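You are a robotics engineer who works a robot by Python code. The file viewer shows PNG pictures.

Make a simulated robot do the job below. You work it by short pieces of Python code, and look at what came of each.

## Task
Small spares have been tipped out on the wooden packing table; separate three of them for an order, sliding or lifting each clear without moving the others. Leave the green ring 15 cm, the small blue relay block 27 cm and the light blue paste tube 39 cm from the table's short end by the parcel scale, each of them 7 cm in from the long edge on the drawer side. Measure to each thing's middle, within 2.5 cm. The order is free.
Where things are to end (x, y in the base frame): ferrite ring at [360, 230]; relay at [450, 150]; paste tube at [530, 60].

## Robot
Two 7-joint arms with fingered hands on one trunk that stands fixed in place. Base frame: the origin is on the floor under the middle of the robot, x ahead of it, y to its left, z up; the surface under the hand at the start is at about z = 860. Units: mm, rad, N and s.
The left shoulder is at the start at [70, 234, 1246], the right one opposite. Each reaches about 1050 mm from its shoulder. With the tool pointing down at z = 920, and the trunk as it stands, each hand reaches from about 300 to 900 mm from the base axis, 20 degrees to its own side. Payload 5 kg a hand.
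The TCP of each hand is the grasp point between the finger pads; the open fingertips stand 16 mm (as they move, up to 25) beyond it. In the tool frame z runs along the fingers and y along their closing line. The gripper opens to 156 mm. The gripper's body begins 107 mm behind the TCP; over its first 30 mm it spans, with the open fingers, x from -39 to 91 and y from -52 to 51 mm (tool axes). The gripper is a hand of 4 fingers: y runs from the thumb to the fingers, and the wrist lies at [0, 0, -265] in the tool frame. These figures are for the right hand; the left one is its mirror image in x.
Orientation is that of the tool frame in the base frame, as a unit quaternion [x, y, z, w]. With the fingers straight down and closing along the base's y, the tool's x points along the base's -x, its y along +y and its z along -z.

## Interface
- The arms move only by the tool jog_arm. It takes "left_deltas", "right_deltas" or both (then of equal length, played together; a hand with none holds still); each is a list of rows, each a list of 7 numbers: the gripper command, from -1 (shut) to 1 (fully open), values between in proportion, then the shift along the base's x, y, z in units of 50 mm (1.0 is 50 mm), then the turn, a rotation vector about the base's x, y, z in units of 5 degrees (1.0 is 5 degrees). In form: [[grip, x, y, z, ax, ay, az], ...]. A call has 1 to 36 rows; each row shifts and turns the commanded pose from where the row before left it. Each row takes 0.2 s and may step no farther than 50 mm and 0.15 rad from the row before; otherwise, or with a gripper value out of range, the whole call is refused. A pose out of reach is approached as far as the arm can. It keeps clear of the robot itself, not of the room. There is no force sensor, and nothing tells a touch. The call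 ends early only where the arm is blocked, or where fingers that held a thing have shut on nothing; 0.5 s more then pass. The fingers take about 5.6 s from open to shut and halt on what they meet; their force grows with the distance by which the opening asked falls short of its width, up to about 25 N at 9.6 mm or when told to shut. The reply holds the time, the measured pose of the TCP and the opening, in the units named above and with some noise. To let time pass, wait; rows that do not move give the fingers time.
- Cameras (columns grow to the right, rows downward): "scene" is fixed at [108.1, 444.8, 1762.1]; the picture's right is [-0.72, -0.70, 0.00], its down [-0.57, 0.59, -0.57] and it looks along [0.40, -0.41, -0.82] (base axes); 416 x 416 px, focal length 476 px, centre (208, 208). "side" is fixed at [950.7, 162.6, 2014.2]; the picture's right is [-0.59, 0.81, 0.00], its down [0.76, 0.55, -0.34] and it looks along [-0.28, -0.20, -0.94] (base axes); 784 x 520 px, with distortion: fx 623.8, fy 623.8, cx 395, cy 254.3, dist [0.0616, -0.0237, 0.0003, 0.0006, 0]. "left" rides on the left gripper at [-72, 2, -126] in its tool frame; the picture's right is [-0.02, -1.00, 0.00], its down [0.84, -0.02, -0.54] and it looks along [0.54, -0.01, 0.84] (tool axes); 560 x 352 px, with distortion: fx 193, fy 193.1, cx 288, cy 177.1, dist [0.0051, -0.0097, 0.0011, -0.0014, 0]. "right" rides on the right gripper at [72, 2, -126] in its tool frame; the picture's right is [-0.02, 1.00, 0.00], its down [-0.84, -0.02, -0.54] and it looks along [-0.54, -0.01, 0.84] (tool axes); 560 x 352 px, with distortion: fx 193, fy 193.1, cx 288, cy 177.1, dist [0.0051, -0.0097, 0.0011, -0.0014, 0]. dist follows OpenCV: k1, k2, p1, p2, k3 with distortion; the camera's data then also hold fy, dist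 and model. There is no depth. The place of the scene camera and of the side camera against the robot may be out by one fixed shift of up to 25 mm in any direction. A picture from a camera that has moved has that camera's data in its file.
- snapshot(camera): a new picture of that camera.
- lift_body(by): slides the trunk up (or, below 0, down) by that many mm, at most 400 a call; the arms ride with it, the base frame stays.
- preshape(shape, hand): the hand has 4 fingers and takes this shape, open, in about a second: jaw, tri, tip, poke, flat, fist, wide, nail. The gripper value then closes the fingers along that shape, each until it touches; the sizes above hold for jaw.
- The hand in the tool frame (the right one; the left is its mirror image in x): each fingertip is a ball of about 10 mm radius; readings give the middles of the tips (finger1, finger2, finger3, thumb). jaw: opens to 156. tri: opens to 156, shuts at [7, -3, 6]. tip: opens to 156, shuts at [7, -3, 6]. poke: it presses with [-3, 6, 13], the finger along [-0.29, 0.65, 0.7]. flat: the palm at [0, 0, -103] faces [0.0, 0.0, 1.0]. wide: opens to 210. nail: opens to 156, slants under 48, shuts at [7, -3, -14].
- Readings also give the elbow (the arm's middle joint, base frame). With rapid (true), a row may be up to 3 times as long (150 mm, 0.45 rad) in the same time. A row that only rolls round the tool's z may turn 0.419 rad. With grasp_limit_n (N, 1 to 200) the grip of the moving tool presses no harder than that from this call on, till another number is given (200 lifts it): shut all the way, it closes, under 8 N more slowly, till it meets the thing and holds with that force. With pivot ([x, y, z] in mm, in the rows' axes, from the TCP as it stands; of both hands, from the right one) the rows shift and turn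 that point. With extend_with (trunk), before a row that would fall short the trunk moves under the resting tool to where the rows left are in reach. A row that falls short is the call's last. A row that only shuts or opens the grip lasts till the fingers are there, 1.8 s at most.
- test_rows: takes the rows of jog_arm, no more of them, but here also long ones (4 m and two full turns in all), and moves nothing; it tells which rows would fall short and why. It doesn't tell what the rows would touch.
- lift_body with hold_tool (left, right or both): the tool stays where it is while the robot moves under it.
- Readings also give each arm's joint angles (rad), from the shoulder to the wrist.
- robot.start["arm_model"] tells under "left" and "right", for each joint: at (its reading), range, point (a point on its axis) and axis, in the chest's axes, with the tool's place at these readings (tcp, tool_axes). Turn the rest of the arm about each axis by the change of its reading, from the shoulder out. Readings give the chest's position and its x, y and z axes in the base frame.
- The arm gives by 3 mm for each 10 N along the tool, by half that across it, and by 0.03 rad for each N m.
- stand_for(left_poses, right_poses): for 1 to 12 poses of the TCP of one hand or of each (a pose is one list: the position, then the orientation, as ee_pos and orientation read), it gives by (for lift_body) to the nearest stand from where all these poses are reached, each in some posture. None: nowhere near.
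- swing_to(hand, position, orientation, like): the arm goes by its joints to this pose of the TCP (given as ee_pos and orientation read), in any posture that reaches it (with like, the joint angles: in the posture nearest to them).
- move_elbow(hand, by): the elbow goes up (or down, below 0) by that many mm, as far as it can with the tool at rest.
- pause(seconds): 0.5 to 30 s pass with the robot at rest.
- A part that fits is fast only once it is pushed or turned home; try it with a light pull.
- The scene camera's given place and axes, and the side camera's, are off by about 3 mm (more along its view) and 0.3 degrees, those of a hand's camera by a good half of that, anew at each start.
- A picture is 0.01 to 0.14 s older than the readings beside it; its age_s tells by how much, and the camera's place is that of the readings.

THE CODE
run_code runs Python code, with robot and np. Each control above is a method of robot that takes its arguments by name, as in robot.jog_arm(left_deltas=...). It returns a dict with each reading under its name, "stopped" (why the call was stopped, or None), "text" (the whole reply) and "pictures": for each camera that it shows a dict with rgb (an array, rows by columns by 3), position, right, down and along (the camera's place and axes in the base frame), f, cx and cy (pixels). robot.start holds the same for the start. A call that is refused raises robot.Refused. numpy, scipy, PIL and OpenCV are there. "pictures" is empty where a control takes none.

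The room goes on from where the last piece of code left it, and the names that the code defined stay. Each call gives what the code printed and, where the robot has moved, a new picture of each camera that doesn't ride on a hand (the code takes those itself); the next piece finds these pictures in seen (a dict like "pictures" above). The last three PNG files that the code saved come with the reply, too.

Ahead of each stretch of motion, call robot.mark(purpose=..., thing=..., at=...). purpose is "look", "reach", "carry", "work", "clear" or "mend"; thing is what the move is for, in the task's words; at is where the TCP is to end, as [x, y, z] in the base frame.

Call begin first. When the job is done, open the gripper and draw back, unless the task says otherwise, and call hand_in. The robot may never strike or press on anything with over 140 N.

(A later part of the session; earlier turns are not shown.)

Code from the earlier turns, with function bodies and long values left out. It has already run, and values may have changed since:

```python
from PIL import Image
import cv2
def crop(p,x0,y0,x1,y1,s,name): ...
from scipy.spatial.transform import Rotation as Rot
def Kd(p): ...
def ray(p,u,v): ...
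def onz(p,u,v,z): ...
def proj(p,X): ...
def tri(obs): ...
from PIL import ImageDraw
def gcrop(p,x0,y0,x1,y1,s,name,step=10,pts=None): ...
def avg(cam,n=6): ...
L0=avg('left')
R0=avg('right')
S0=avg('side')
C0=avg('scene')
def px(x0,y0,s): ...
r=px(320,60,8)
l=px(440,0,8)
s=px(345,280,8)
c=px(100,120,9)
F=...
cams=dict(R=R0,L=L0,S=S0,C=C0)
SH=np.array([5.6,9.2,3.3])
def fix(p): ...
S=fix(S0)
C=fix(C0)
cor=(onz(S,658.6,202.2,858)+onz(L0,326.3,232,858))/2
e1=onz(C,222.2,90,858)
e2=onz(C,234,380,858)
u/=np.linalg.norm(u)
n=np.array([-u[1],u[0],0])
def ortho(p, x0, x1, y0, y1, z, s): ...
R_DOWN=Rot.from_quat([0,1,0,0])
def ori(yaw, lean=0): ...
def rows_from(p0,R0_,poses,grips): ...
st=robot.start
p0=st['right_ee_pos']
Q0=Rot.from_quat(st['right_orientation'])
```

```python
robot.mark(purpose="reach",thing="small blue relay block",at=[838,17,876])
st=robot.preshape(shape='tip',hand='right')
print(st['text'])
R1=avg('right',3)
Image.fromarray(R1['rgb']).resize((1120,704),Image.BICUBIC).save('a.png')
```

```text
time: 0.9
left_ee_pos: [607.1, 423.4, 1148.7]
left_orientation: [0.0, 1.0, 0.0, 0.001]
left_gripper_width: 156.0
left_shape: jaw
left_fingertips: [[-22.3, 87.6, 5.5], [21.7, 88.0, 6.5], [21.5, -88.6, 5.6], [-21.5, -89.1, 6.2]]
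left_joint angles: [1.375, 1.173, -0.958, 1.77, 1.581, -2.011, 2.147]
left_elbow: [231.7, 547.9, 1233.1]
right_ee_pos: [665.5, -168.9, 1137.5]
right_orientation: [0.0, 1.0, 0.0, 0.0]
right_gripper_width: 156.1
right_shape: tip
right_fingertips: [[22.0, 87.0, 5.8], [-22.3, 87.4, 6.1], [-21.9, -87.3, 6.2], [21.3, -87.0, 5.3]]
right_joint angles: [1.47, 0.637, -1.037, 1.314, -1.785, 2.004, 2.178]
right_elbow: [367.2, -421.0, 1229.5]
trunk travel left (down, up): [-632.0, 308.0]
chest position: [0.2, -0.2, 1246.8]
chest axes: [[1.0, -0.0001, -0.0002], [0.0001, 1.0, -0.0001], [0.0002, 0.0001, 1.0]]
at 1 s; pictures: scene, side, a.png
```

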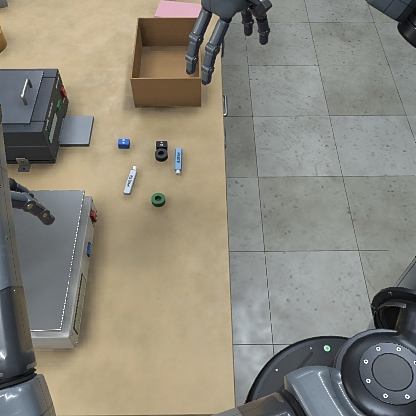

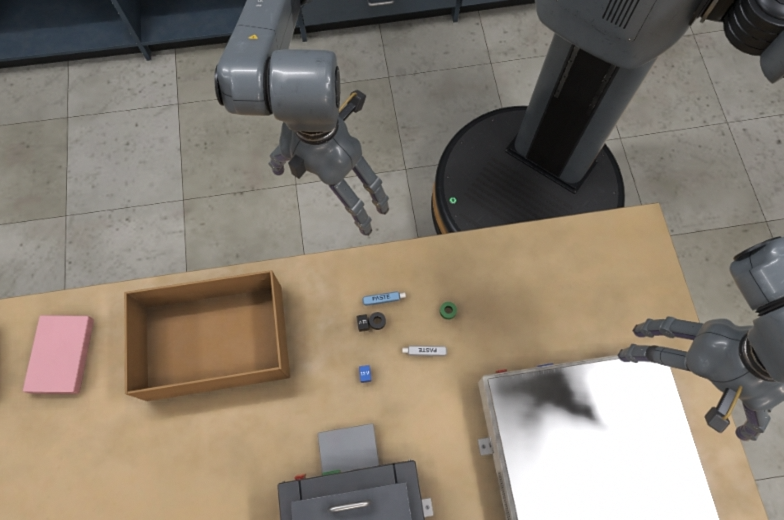

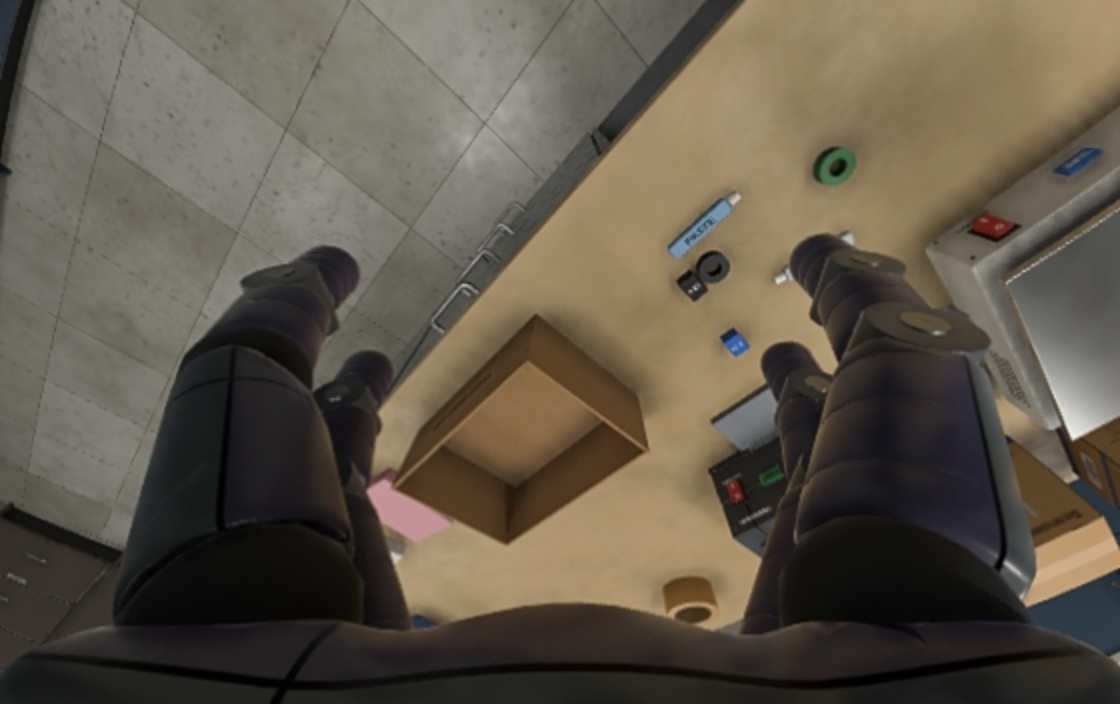

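```python
from scipy.spatial.transform import Slerp
def cur(st): return np.array(st['right_ee_pos'],float),Rot.from_quat(st['right_orientation'])
def G(w): return w/156*2-1
def bez(cp,t):
    cp=[np.array(c,float) for c in cp]
    while len(cp)>1: cp=[a*(1-t)+b*t for a,b in zip(cp[:-1],cp[1:])]
    return cp[0]
def ease(t): return t*t*(3-2*t)
def path(cp,Qa,Qb,n,r0=0.,r1=1.):
    ts=np.linspace(0,1,400);pts=np.array([bez(cp,t) for t in ts])
    s=np.r_[0,np.cumsum(np.linalg.norm(np.diff(pts,axis=0),axis=1))];s/=s[-1]
    sl=Slerp([0,1],Rot.concatenate([Qa,Qb]));out=[]
    for i in range(1,n+1):
        e=ease(i/n);out.append((np.array([np.interp(e,s,pts[:,k]) for k in range(3)]),sl(ease(np.clip((i/n-r0)/(r1-r0),0,1)))))
    return out
def show(st):
    print('stopped',st['stopped'],'t',st['time'])
    for k in ['right_ee_pos','right_orientation','right_gripper_width','right_fingertips','right_joint angles','right_elbow','chest position']: print(k,st[k])
    p,Q=cur(st);print('tips base',(p+Q.apply(st['right_fingertips'])).round(1).tolist())
Qrel=ori(43,19)
pinch=np.array([838.3,16.6,871.]); tcp_g=pinch-Qrel.apply([22,0,6]); pre=tcp_g-Qrel.apply([0,0,55])
print(tcp_g,pre)
p0,Q0=cur(st)
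poses=path([p0,pre-Qrel.apply([0,0,110]),pre],Q0,Qrel,19)
rows=rows_from(p0,Q0,poses,[G(42)]*19)
t=robot.test_rows(right_deltas=rows_from(p0,Q0,poses+[(tcp_g+[5,3,0],Qrel)],[G(42)]*20));print(t['text'])
if 'every row is in reach' in t['text']:
    robot.mark(purpose="reach",thing="small blue relay block",at=tcp_g.round().tolist())
    st=robot.jog_arm(right_deltas=rows);show(st)
    R1=avg('right',4)
    gcrop(R1,0,0,560,352,2,'a.png',step=20,pts=proj(R1,[[838.3,16.6,875]]))
```

```text
[852.08455438  29.45430491 883.83561085] [838.98875326  17.2422728  935.83913251]
every row is in reach
right fingertips at the last pose, as now bent (base frame): [[785.0, 82.0, 872.0], [815.0, 111.0, 887.0], [934.0, -17.0, 886.0], [904.0, -45.0, 872.0]]
stopped None t 5.0
right_ee_pos [841.0, 16.4, 936.9]
right_orientation [-0.362, 0.917, 0.063, 0.153]
right_gripper_width 41.8
right_fingertips [[22.1, 30.2, 5.7], [-22.3, 30.4, 6.3], [-22.4, -29.0, 6.8], [22.6, -31.4, 5.7]]
right_joint angles [1.384, 0.182, -1.297, 0.675, -1.772, 1.257, 1.272]
right_elbow [414.9, -266.4, 1189.2]
chest position [0.4, 0.0, 1246.5]
tips base [[806.4, 25.5, 924.4], [837.1, 54.4, 938.4], [877.9, 11.2, 937.6], [848.2, -19.8, 924.0]]
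at 5 s; pictures: scene, side, a.png
```

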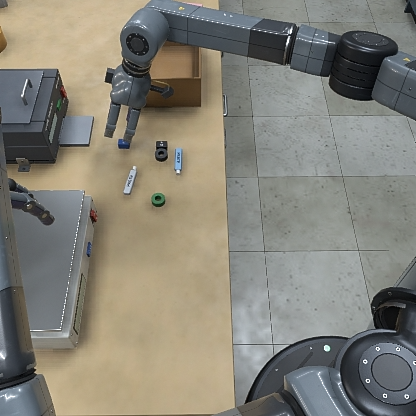

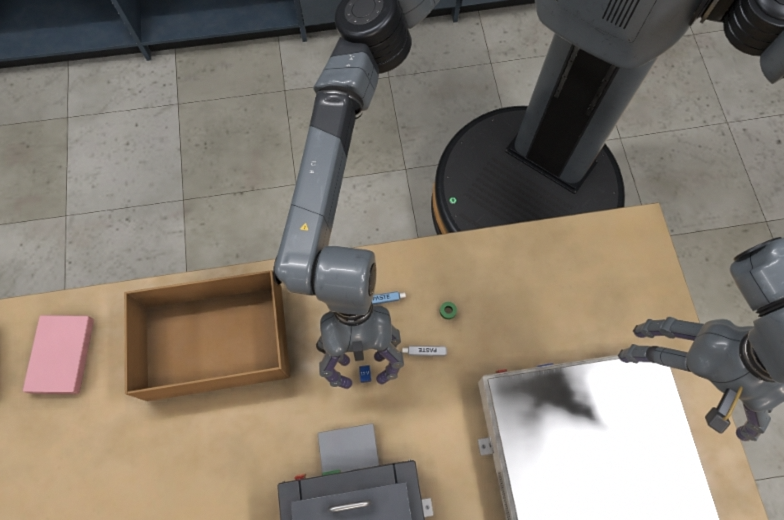

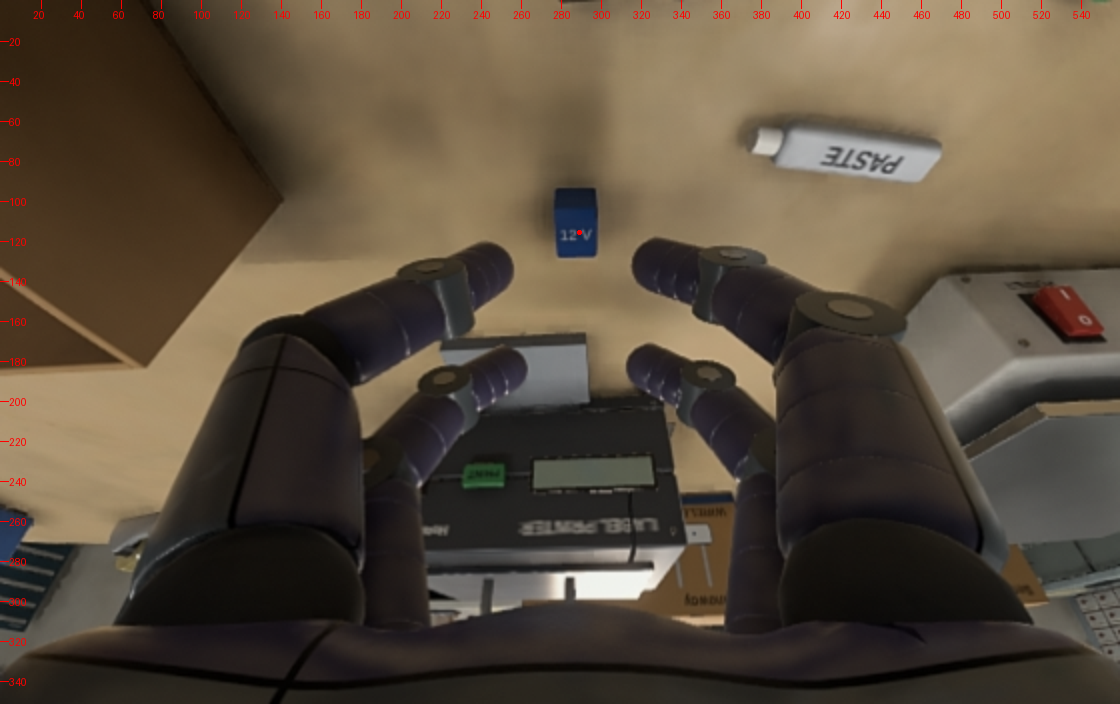

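```python
gcrop(R1,260,80,315,140,16,'a.png',step=5)
gcrop(R0,350,155,385,185,28,'b.png',step=5)
gcrop(R1,360,45,480,105,9,'c.png',step=5)
print(R1['position'],R1['along'])
```

```text
[ 759.2  -57.7 1033. ] [ 0.585   0.5298 -0.6141]
at 5 s; pictures: a.png, b.png, c.png
```

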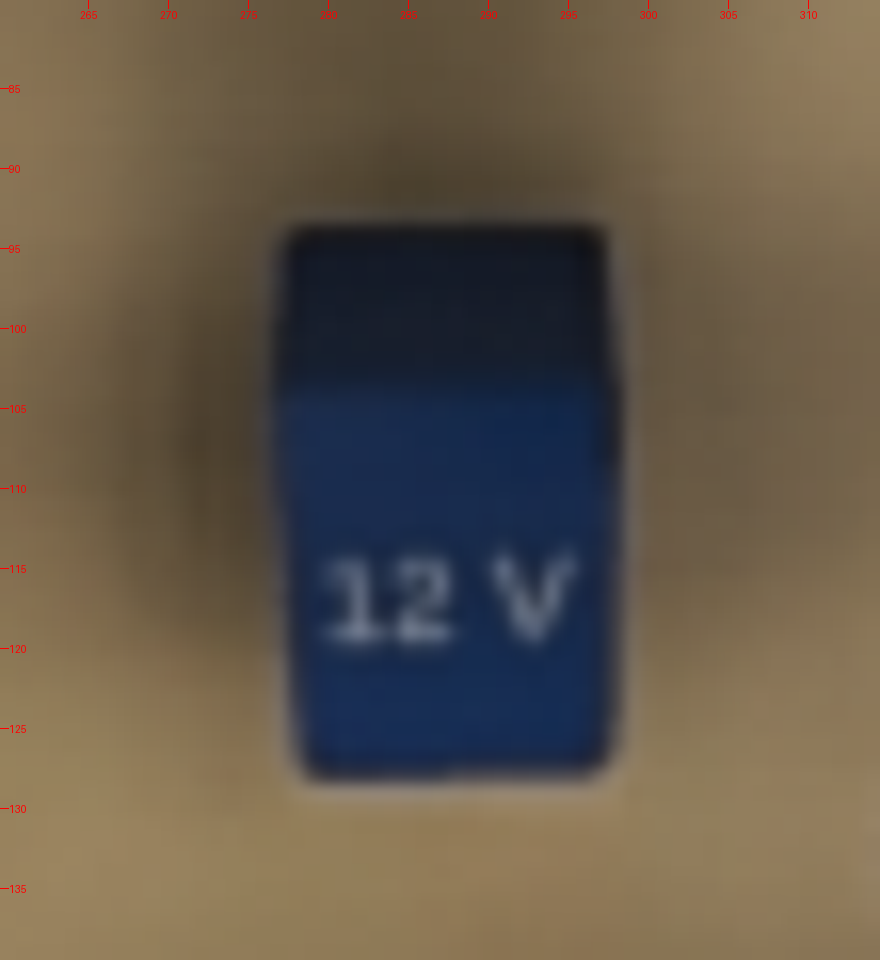

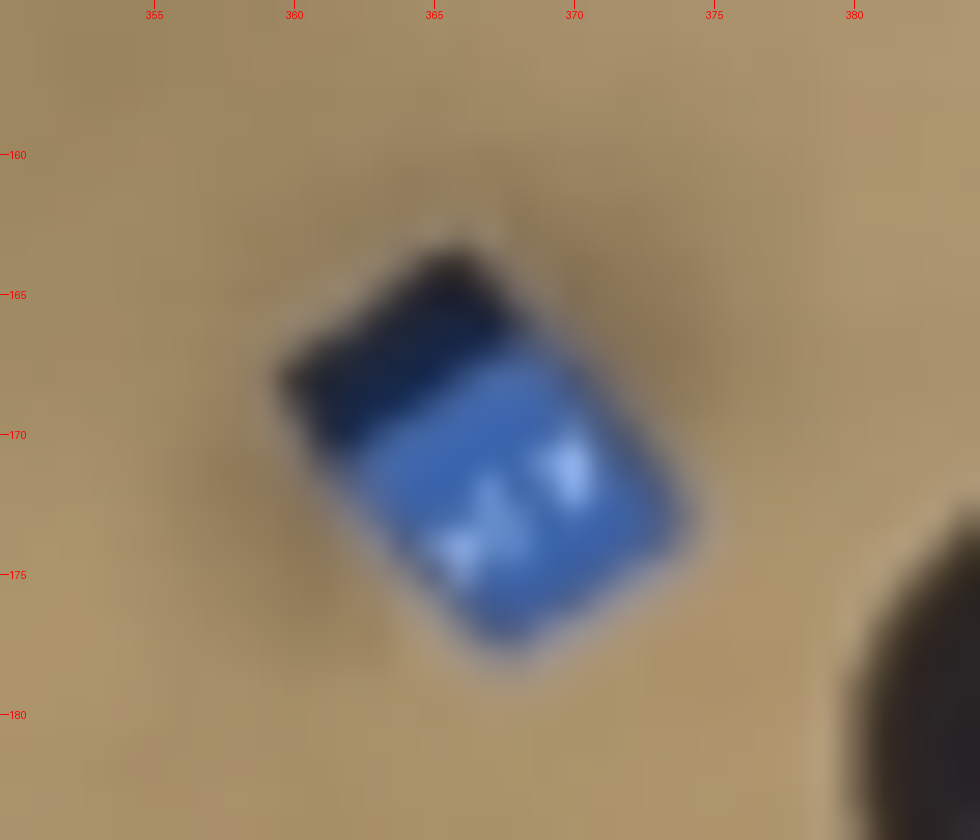

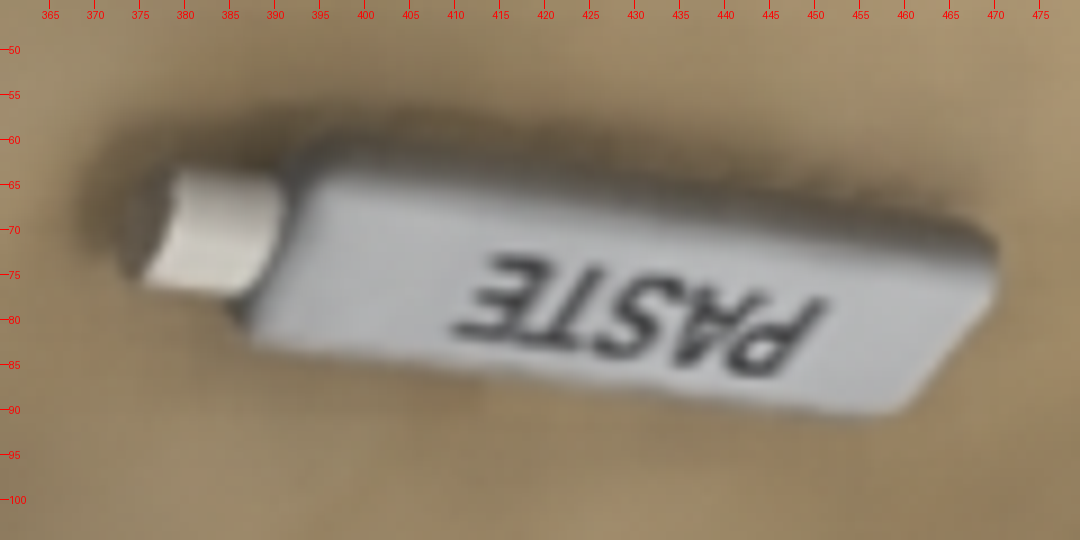

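```python
from scipy.optimize import least_squares
def boxpt(x,a,b,c_):
    cx,cy,zt,yaw,Ln,W,H=x
    ex=np.array([np.cos(yaw),np.sin(yaw),0]);ey=np.array([-np.sin(yaw),np.cos(yaw),0])
    return np.array([cx,cy,zt])+a*Ln/2*ex+b*W/2*ey+[0,0,c_*H]
obs=[(R1,(-1,-1,0),(277,93.5)),(R1,(-1,1,0),(297.5,93.5)),(R1,(-1,-1,1),(276.3,103.5)),(R1,(-1,1,1),(298.6,103.2)),(R1,(1,-1,1),(277.8,128.5)),(R1,(1,1,1),(298.2,128.3)),
(R0,(-1,-1,0),(359.2,167.8)),(R0,(-1,1,0),(366,163)),(R0,(-1,-1,1),(361.5,171.5)),(R0,(-1,1,1),(368.6,166.5)),(R0,(1,-1,1),(367.6,178.3)),(R0,(1,1,1),(374.4,173.5)),
(S,(-1,-1,1),s(111,690)),(S,(-1,1,1),s(199,681)),(S,(1,1,1),s(211,801)),(S,(1,-1,1),s(123,811)),
(C,(1,-1,1),c(163,169)),(C,(-1,-1,1),c(268,169)),(C,(1,1,0),c(167,258)),(C,(-1,1,0),c(267,259))]
f=lambda x:np.concatenate([proj(p,boxpt(x,*k))[0]-uv for p,k,uv in obs])
o=least_squares(f,[838,17,859,.75,28,20,16]);print(o.x.round(2),np.degrees(o.x[3]),np.abs(o.fun).max(),o.fun.std())
print(tri([(R1,382.3,70.2),(L0,*F['whitecap']['L']),(R0,*F['whitecap']['R'])]))
p,Q=cur(st);tips=p+Q.apply(st['right_fingertips'])
gcrop(R1,200,90,380,210,6,'a.png',pts=proj(R1,tips))
```

```text
[8.3935e+02 1.6340e+01 8.5831e+02 7.5000e-01 2.7390e+01 1.9770e+01
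 1.6920e+01] 42.97324963883983 0.9596738088961274 0.46983729178460226
(array([759.7,  49.9, 866. ]), [0.5, 1.0, 0.7])
at 5 s; pictures: a.png
```

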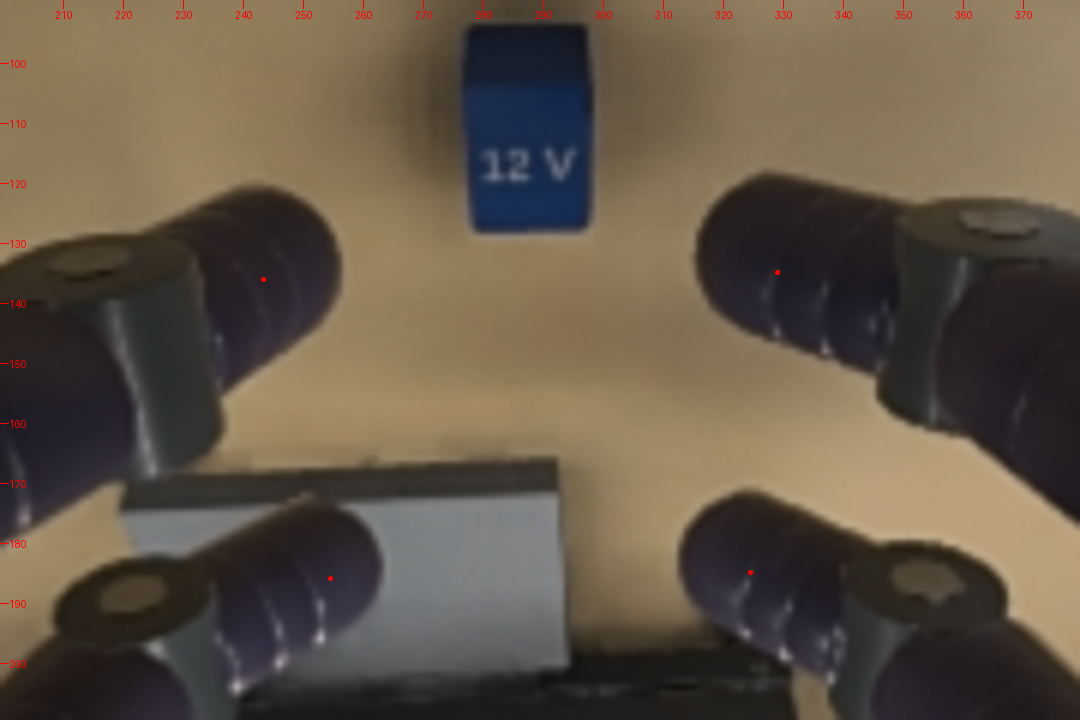

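```python
def pinchpt(st):
    p,Q=cur(st);t=p+Q.apply(st['right_fingertips']);return (t[0]+t[3])/2
p0,Q0=cur(st)
goal=p0+np.array([839,16.2,870.2])-pinchpt(st)
robot.mark(purpose="reach",thing="small blue relay block",at=goal.round().tolist())
poses=path([p0,goal],Q0,Q0,5)
st=robot.jog_arm(right_deltas=rows_from(p0,Q0,poses,[G(42)]*5));show(st);print(goal,pinchpt(st))
R2=avg('right',3)
gcrop(R2,200,80,380,210,6,'a.png',pts=proj(R2,[pinchpt(st),[839.3,16.3,875.2]]))
```

```text
stopped None t 6.3
right_ee_pos [851.5, 29.9, 885.3]
right_orientation [-0.361, 0.918, 0.063, 0.154]
right_gripper_width 42.1
right_fingertips [[22.1, 30.2, 5.7], [-22.3, 30.4, 6.3], [-22.4, -29.0, 6.8], [22.6, -31.4, 5.7]]
right_joint angles [1.34, 0.068, -1.3, 0.482, -1.773, 1.176, 1.187]
right_elbow [415.0, -225.5, 1173.1]
chest position [-1.4, -0.9, 1245.5]
tips base [[817.0, 39.1, 872.8], [847.7, 67.9, 886.8], [888.4, 24.6, 886.1], [858.6, -6.3, 872.4]]
[852.69062999  29.76440758 882.88644936] [837.79083669  16.38384479 872.58210356]
at 6 s; pictures: scene, side, a.png
```

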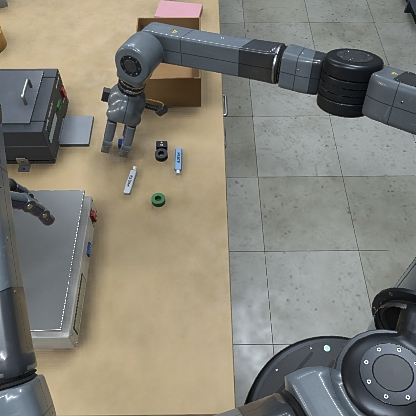

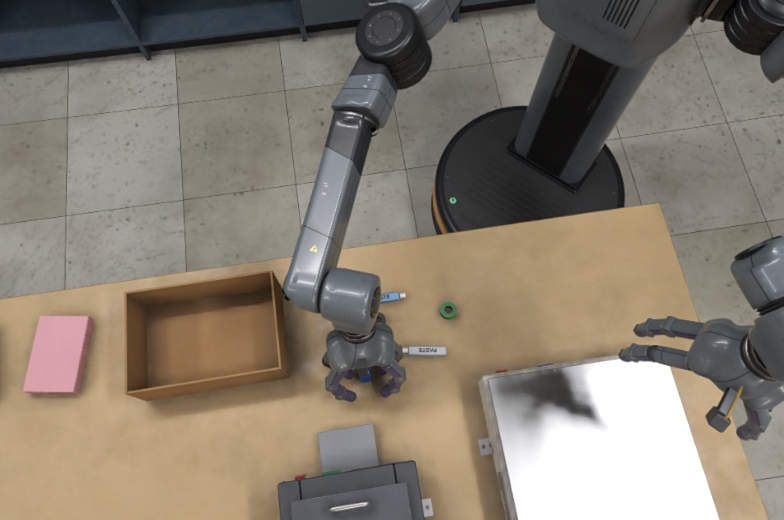

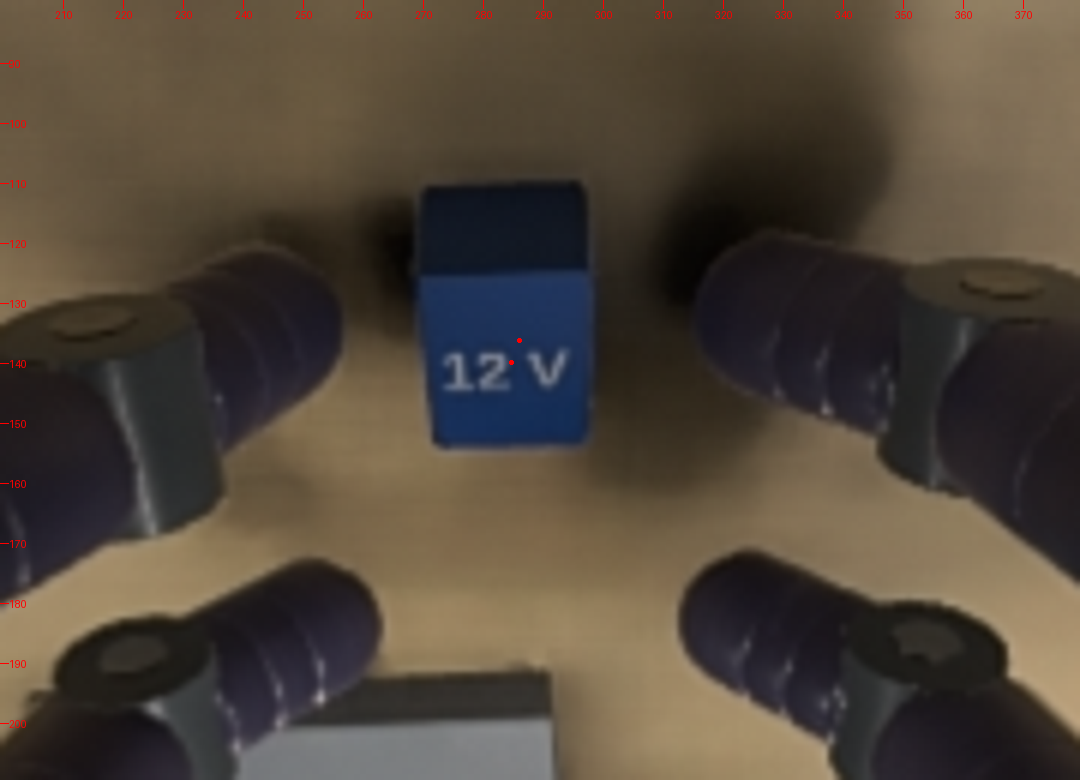

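```python
st=robot.jog_arm(right_deltas=[[-1,1.0/50,-0.3/50,-2.2/50,0,0,0],[-1,0,0,0,0,0,0],[-1,0,0,0,0,0,0],[-1,0,0,0,0,0,0],[-1,0,0,0,0,0,0]],grasp_limit_n=8);show(st);print(pinchpt(st))
print(st['text'][-300:])
R2=avg('right',3)
gcrop(R2,200,80,380,210,6,'a.png',pts=proj(R2,[pinchpt(st),[839.3,16.3,875.2]]))
```

```text
stopped None t 7.8
right_ee_pos [853.1, 29.8, 885.9]
right_orientation [-0.362, 0.918, 0.061, 0.152]
right_gripper_width 12.0
right_fingertips [[22.1, 20.6, 5.8], [-21.8, 11.6, 5.9], [-21.5, -9.3, 6.7], [22.0, -17.2, 5.6]]
right_joint angles [1.344, 0.063, -1.302, 0.473, -1.773, 1.175, 1.183]
right_elbow [418.0, -224.8, 1175.6]
chest position [-1.5, -0.9, 1245.3]
tips base [[825.1, 31.9, 873.3], [861.6, 53.7, 887.4], [875.9, 38.4, 886.5], [850.9, 4.3, 873.5]]
[838.02136918  18.06917388 873.38580362]
 -1.302, 0.473, -1.773, 1.175, 1.183]
right_elbow: [418.0, -224.8, 1175.6]
right joints allow a turn about the tool's z of: [1.745, -4.189]
trunk travel left (down, up): [-632.0, 308.0]
chest position: [-1.5, -0.9, 1245.3]
chest axes: [[1.0, 0.0, 0.0009], [0.0, 1.0, -0.0002], [-0.0009, 0.0002, 1.0]]
at 8 s; pictures: scene, side, a.png
```

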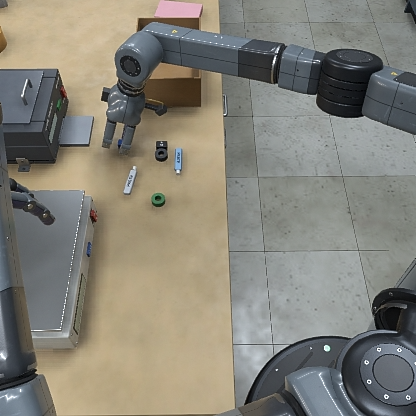

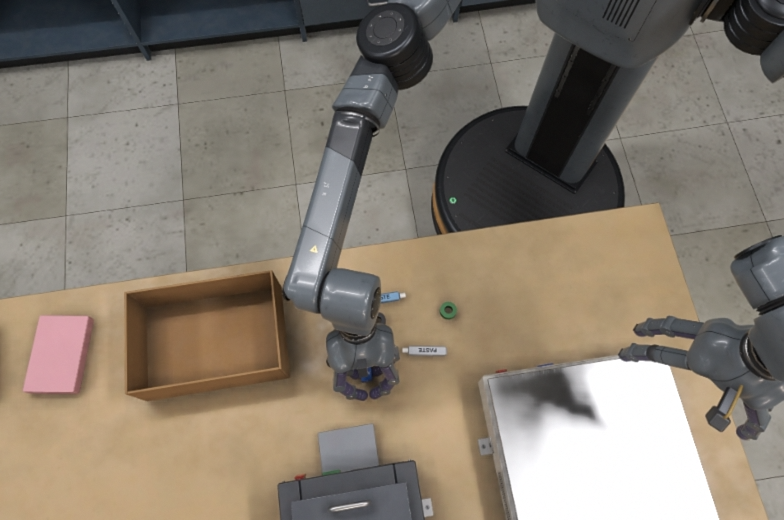

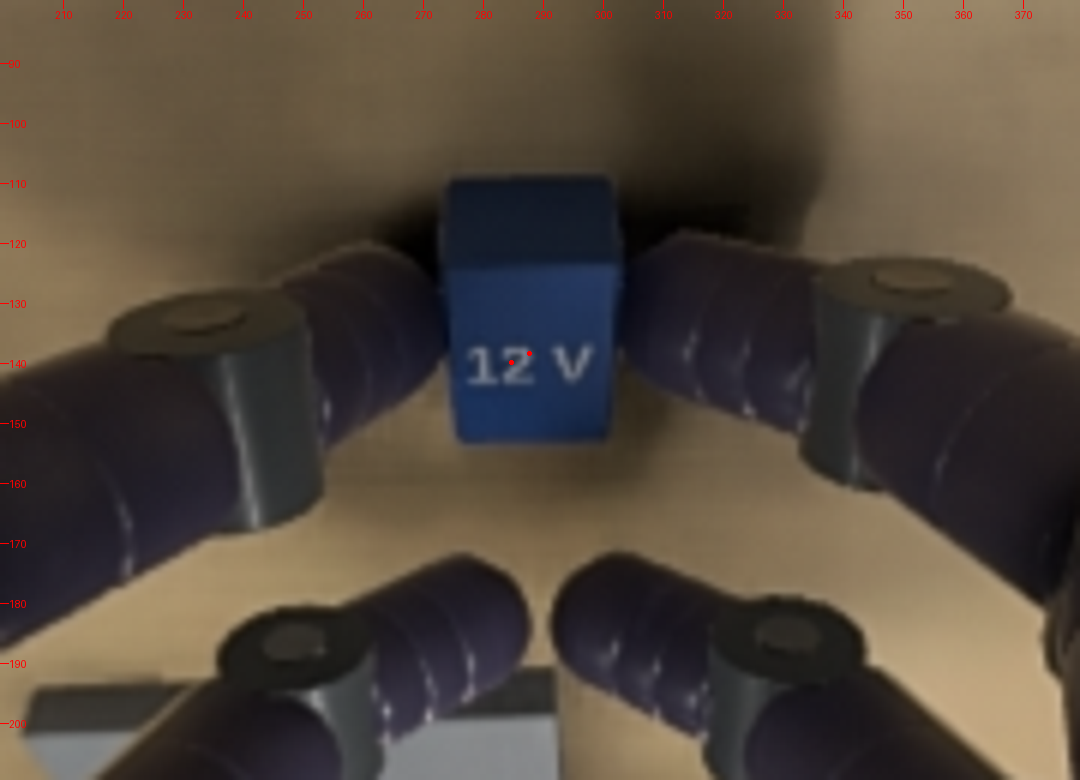

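```python
st_grasp=st; pg,Qg=cur(st); pin_g=pinchpt(st)
tgt=np.array([449,149,pin_g[2]]); tcp_t=pg+tgt-pin_g
robot.mark(purpose="carry",thing="small blue relay block",at=tcp_t.round().tolist())
st=robot.jog_arm(right_deltas=[[-1,0,0,6/50,0,0,0],[-1,-1/50,0,10/50,0,0,0],[-1,-3/50,1/50,14/50,0,0,0]]);show(st);print(pinchpt(st))
R3=avg('right',3)
gcrop(R3,200,80,380,210,6,'a.png',pts=proj(R3,[pinchpt(st)]))
```

```text
stopped None t 8.9
right_ee_pos [848.6, 29.8, 910.5]
right_orientation [-0.36, 0.918, 0.061, 0.154]
right_gripper_width 9.9
right_fingertips [[21.6, 18.9, 6.1], [-21.8, 8.4, 5.8], [-22.2, -6.3, 5.9], [22.2, -16.1, 5.9]]
right_joint angles [1.368, 0.101, -1.304, 0.552, -1.773, 1.211, 1.229]
right_elbow [416.7, -240.0, 1182.9]
chest position [0.7, 0.6, 1246.0]
tips base [[822.2, 31.1, 897.7], [859.4, 51.3, 912.2], [869.7, 40.8, 912.2], [845.6, 5.0, 897.7]]
[833.89825798  18.09725884 897.67523368]
at 9 s; pictures: scene, side, a.png
```

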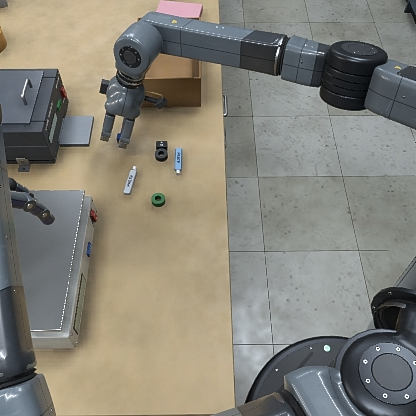

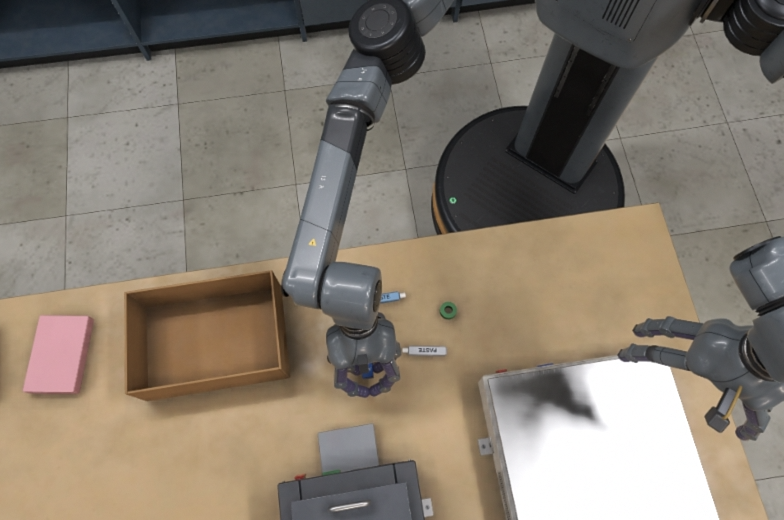

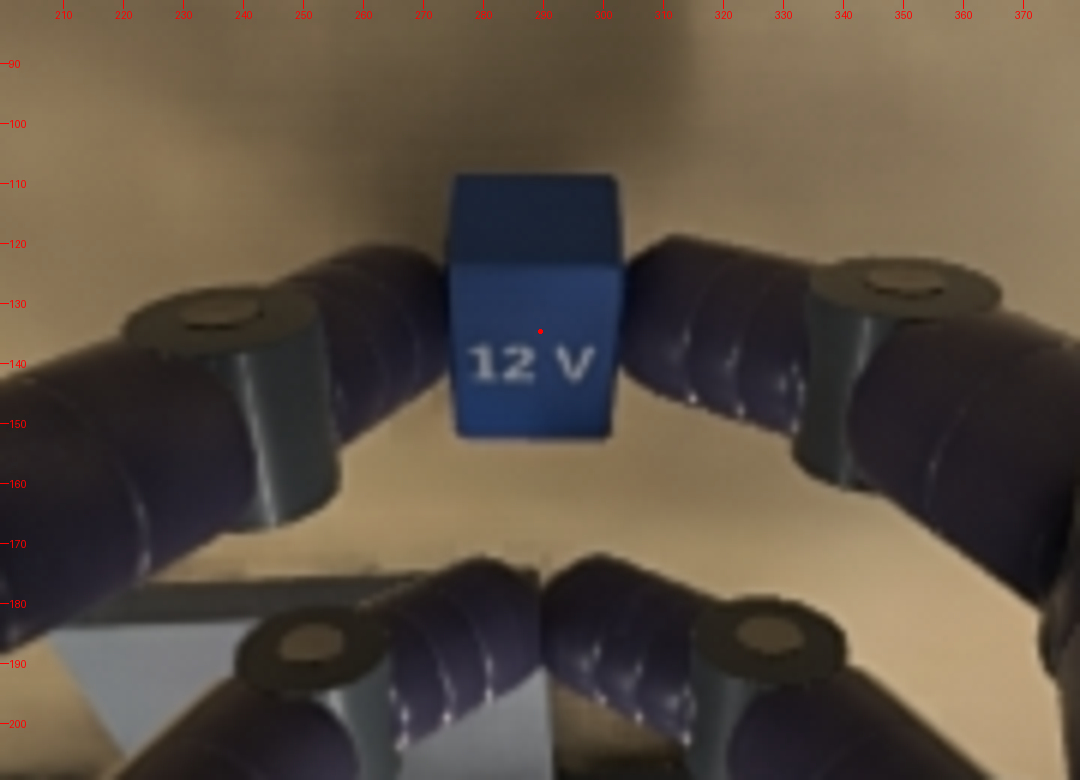

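```python
p0,Q0=cur(st)
goal=np.array([449,149,0])+(p0-pinchpt(st));goal[2]=886.2
poses=path([p0,p0+[-40,10,70],goal+[0,0,110],goal],Q0,Q0,19)
rows=rows_from(p0,Q0,poses,[-1]*19)
print(np.array([p for p,_ in poses]).round())
t=robot.test_rows(right_deltas=rows);print(t['text'])
if 'every row is in reach' in t['text']:
    st=robot.jog_arm(right_deltas=rows);show(st);print(goal,pinchpt(st))
    R3=avg('right',3)
    gcrop(R3,0,0,560,352,2,'a.png',step=20,pts=proj(R3,[pinchpt(st)]))
```

```text
[[847.  30. 914.]
 [840.  32. 921.]
 [827.  36. 930.]
 [809.  42. 940.]
 [786.  50. 948.]
 [758.  59. 955.]
 [728.  69. 960.]
 [696.  80. 964.]
 [663.  91. 966.]
 [629. 103. 966.]
 [596. 115. 963.]
 [564. 126. 959.]
 [534. 136. 952.]
 [508. 145. 942.]
 [487. 153. 929.]
 [473. 158. 914.]
 [466. 160. 900.]
 [464. 161. 890.]
 [464. 161. 886.]]
every row is in reach
right fingertips at the last pose, as now bent (base frame): [[437.0, 162.0, 874.0], [474.0, 183.0, 888.0], [484.0, 172.0, 888.0], [461.0, 137.0, 874.0]]
stopped stopped in row 17 (right hand): the held thing left the tool; the commanded pose is now the measured one t 12.6
right_ee_pos [470.4, 157.5, 912.0]
right_orientation [-0.361, 0.918, 0.062, 0.154]
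right_gripper_width 0.0
right_fingertips [[22.5, 10.4, 6.3], [-21.8, 9.1, 7.3], [-22.7, -7.8, 6.4], [22.1, -7.1, 6.7]]
right_joint angles [1.299, 0.356, -1.475, 1.845, -2.037, 1.386, 2.304]
right_elbow [398.0, -326.4, 1157.0]
chest position [0.5, 0.6, 1246.0]
tips base [[449.2, 152.1, 898.7], [481.0, 179.8, 912.3], [492.9, 167.8, 913.4], [461.5, 139.6, 898.4]]
[463.70174202 160.70274116 886.2       ] [455.38738953 145.82343807 898.56341084]
at 13 s; pictures: scene, side, a.png
```

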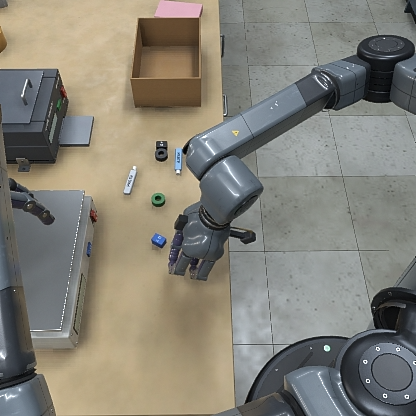

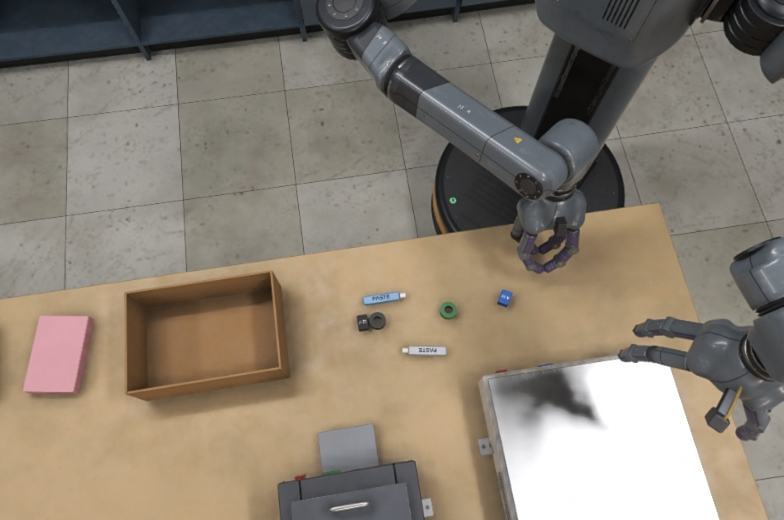

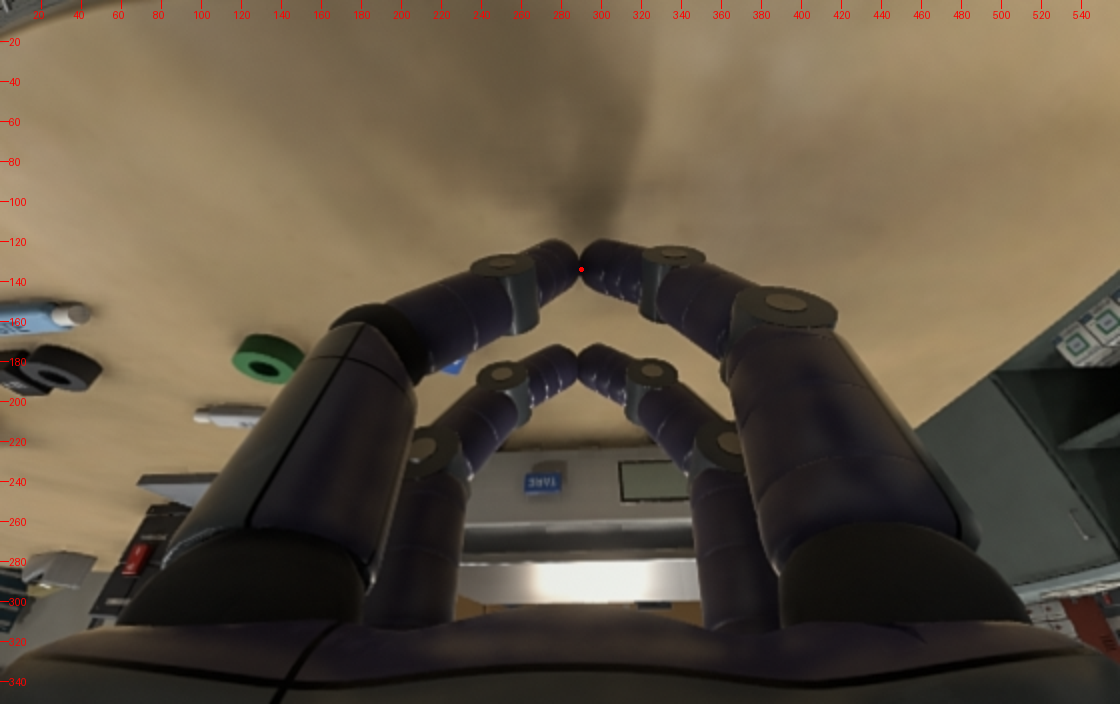

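```python
def sph_outline(p,Cc,rad,n=60):
    o=np.array(p['position']);v=Cc-o;d=np.linalg.norm(v);v/=d
    a=np.cross(v,[1,0,0.3]);a/=np.linalg.norm(a);b=np.cross(v,a)
    th=np.linspace(0,2*np.pi,n,endpoint=False);rr=rad*np.sqrt(1-rad**2/d**2)
    return proj(p,Cc-v*rad**2/d+rr*(np.outer(np.cos(th),a)+np.outer(np.sin(th),b)))
p,Q=cur(robot.start)
tips=p+Q.apply([[22,87.5,6],[-22,87.5,6],[-22,-87.5,6],[22,-87.5,6]])
pts=np.vstack([sph_outline(R0,t,10,30) for t in tips])
gcrop(R0,130,110,210,210,7,'a1.png',pts=pts);gcrop(R0,370,110,450,210,7,'a2.png',pts=pts)
Image.fromarray(np.hstack([np.array(Image.open('a1.png')),np.array(Image.open('a2.png'))])).save('a.png')
S1=fix(avg('side'));C1=fix(avg('scene'))
Image.fromarray(np.hstack([np.array(ortho(S1,520,610,100,190,875,6)),np.array(ortho(C1,520,610,100,190,875,6))])).save('b.png')
ortho(S1,620,870,-90,140,871,4).save('c.png')
```

```text
at 13 s; pictures: a.png, b.png, c.png
```

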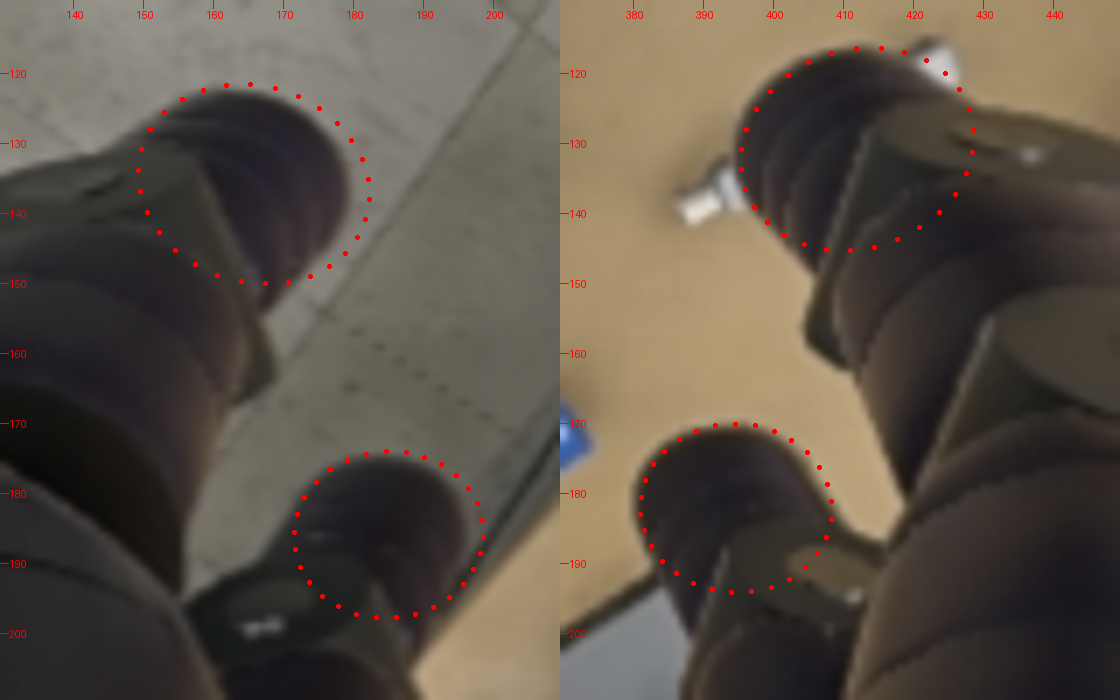

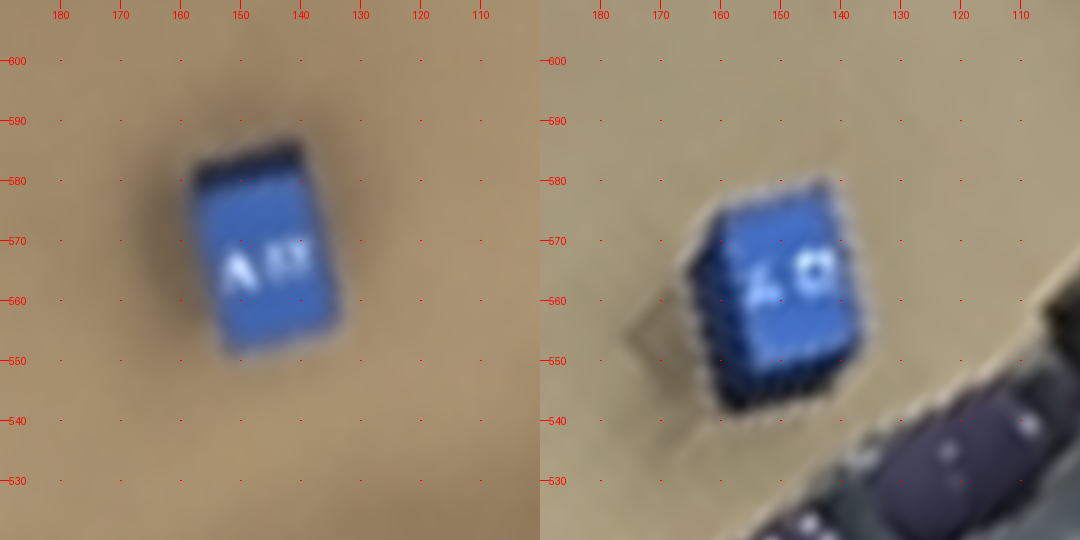

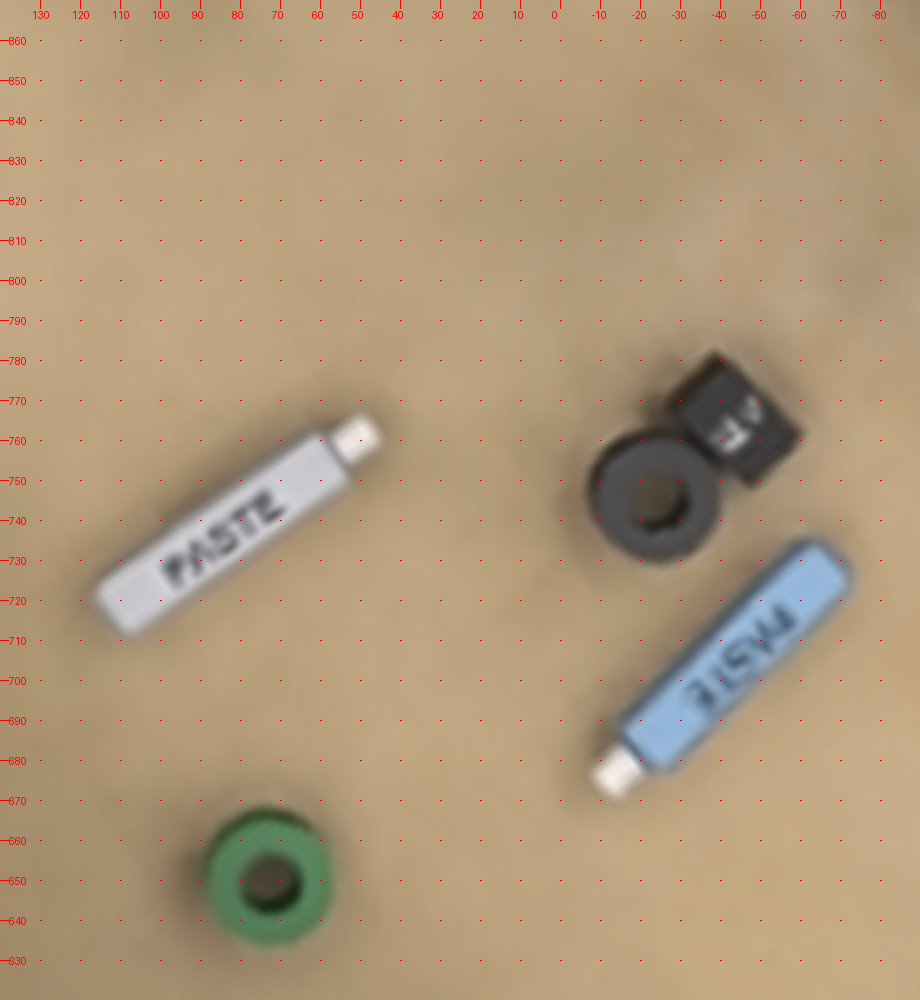

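```python
Qr=ori(13.5)
hover=np.array([565.5,146,0])-Qr.apply([22,0,0]);hover[2]=897
robot.mark(purpose="mend",thing="small blue relay block",at=[round(hover[0]),round(hover[1]),858])
st=robot.preshape(shape='nail',hand='right');show(st)
p0,Q0=cur(st)
poses=path([p0,p0+[30,0,22],hover+[-10,0,40],hover],Q0,Qr,21,0,0.85)
rows=rows_from(p0,Q0,poses,[G(32)]*21)
t=robot.test_rows(right_deltas=rows);print(t['text'])
if 'every row is in reach' in t['text']:
    st=robot.jog_arm(right_deltas=rows);show(st);print(hover,pinchpt(st))
    R4=avg('right',4)
    gcrop(R4,0,0,560,352,2,'a.png',step=20,pts=proj(R4,[pinchpt(st),[565.5,146,875.2]]))
```

```text
stopped None t 13.5
right_ee_pos [470.5, 157.1, 912.0]
right_orientation [-0.361, 0.918, 0.063, 0.153]
right_gripper_width 144.2
right_fingertips [[21.7, 84.7, 7.7], [-21.3, 82.3, 7.5], [-21.9, -82.7, 8.9], [21.9, -84.5, 8.0]]
right_joint angles [1.299, 0.358, -1.475, 1.845, -2.035, 1.386, 2.302]
right_elbow [398.0, -326.4, 1157.0]
chest position [0.4, 0.5, 1246.0]
tips base [[399.5, 206.8, 898.1], [430.9, 232.7, 912.3], [544.1, 112.7, 910.3], [514.8, 83.0, 896.9]]
every row is in reach
right fingertips at the last pose, as now bent (base frame): [[546.0, 231.0, 890.0], [589.0, 240.0, 890.0], [629.0, 74.0, 891.0], [586.0, 63.0, 891.0]]
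stopped None t 18.2
right_ee_pos [587.3, 152.4, 898.6]
right_orientation [-0.119, 0.993, -0.002, 0.003]
right_gripper_width 31.9
right_fingertips [[22.1, 24.8, -14.0], [-21.8, 25.1, -14.1], [-21.8, -25.4, -14.1], [21.6, -26.5, -14.3]]
right_joint angles [1.314, 0.093, -1.41, 1.18, -1.864, 1.597, 2.396]
right_elbow [412.5, -236.2, 1160.8]
chest position [0.4, 0.6, 1246.0]
tips base [[559.9, 171.3, 912.4], [602.5, 182.0, 912.7], [614.4, 132.9, 912.9], [572.5, 121.6, 912.9]]
[586.89213825 151.135798   897.        ] [566.17889906 146.4571568  912.6338594 ]
at 18 s; pictures: scene, side, a.png
```

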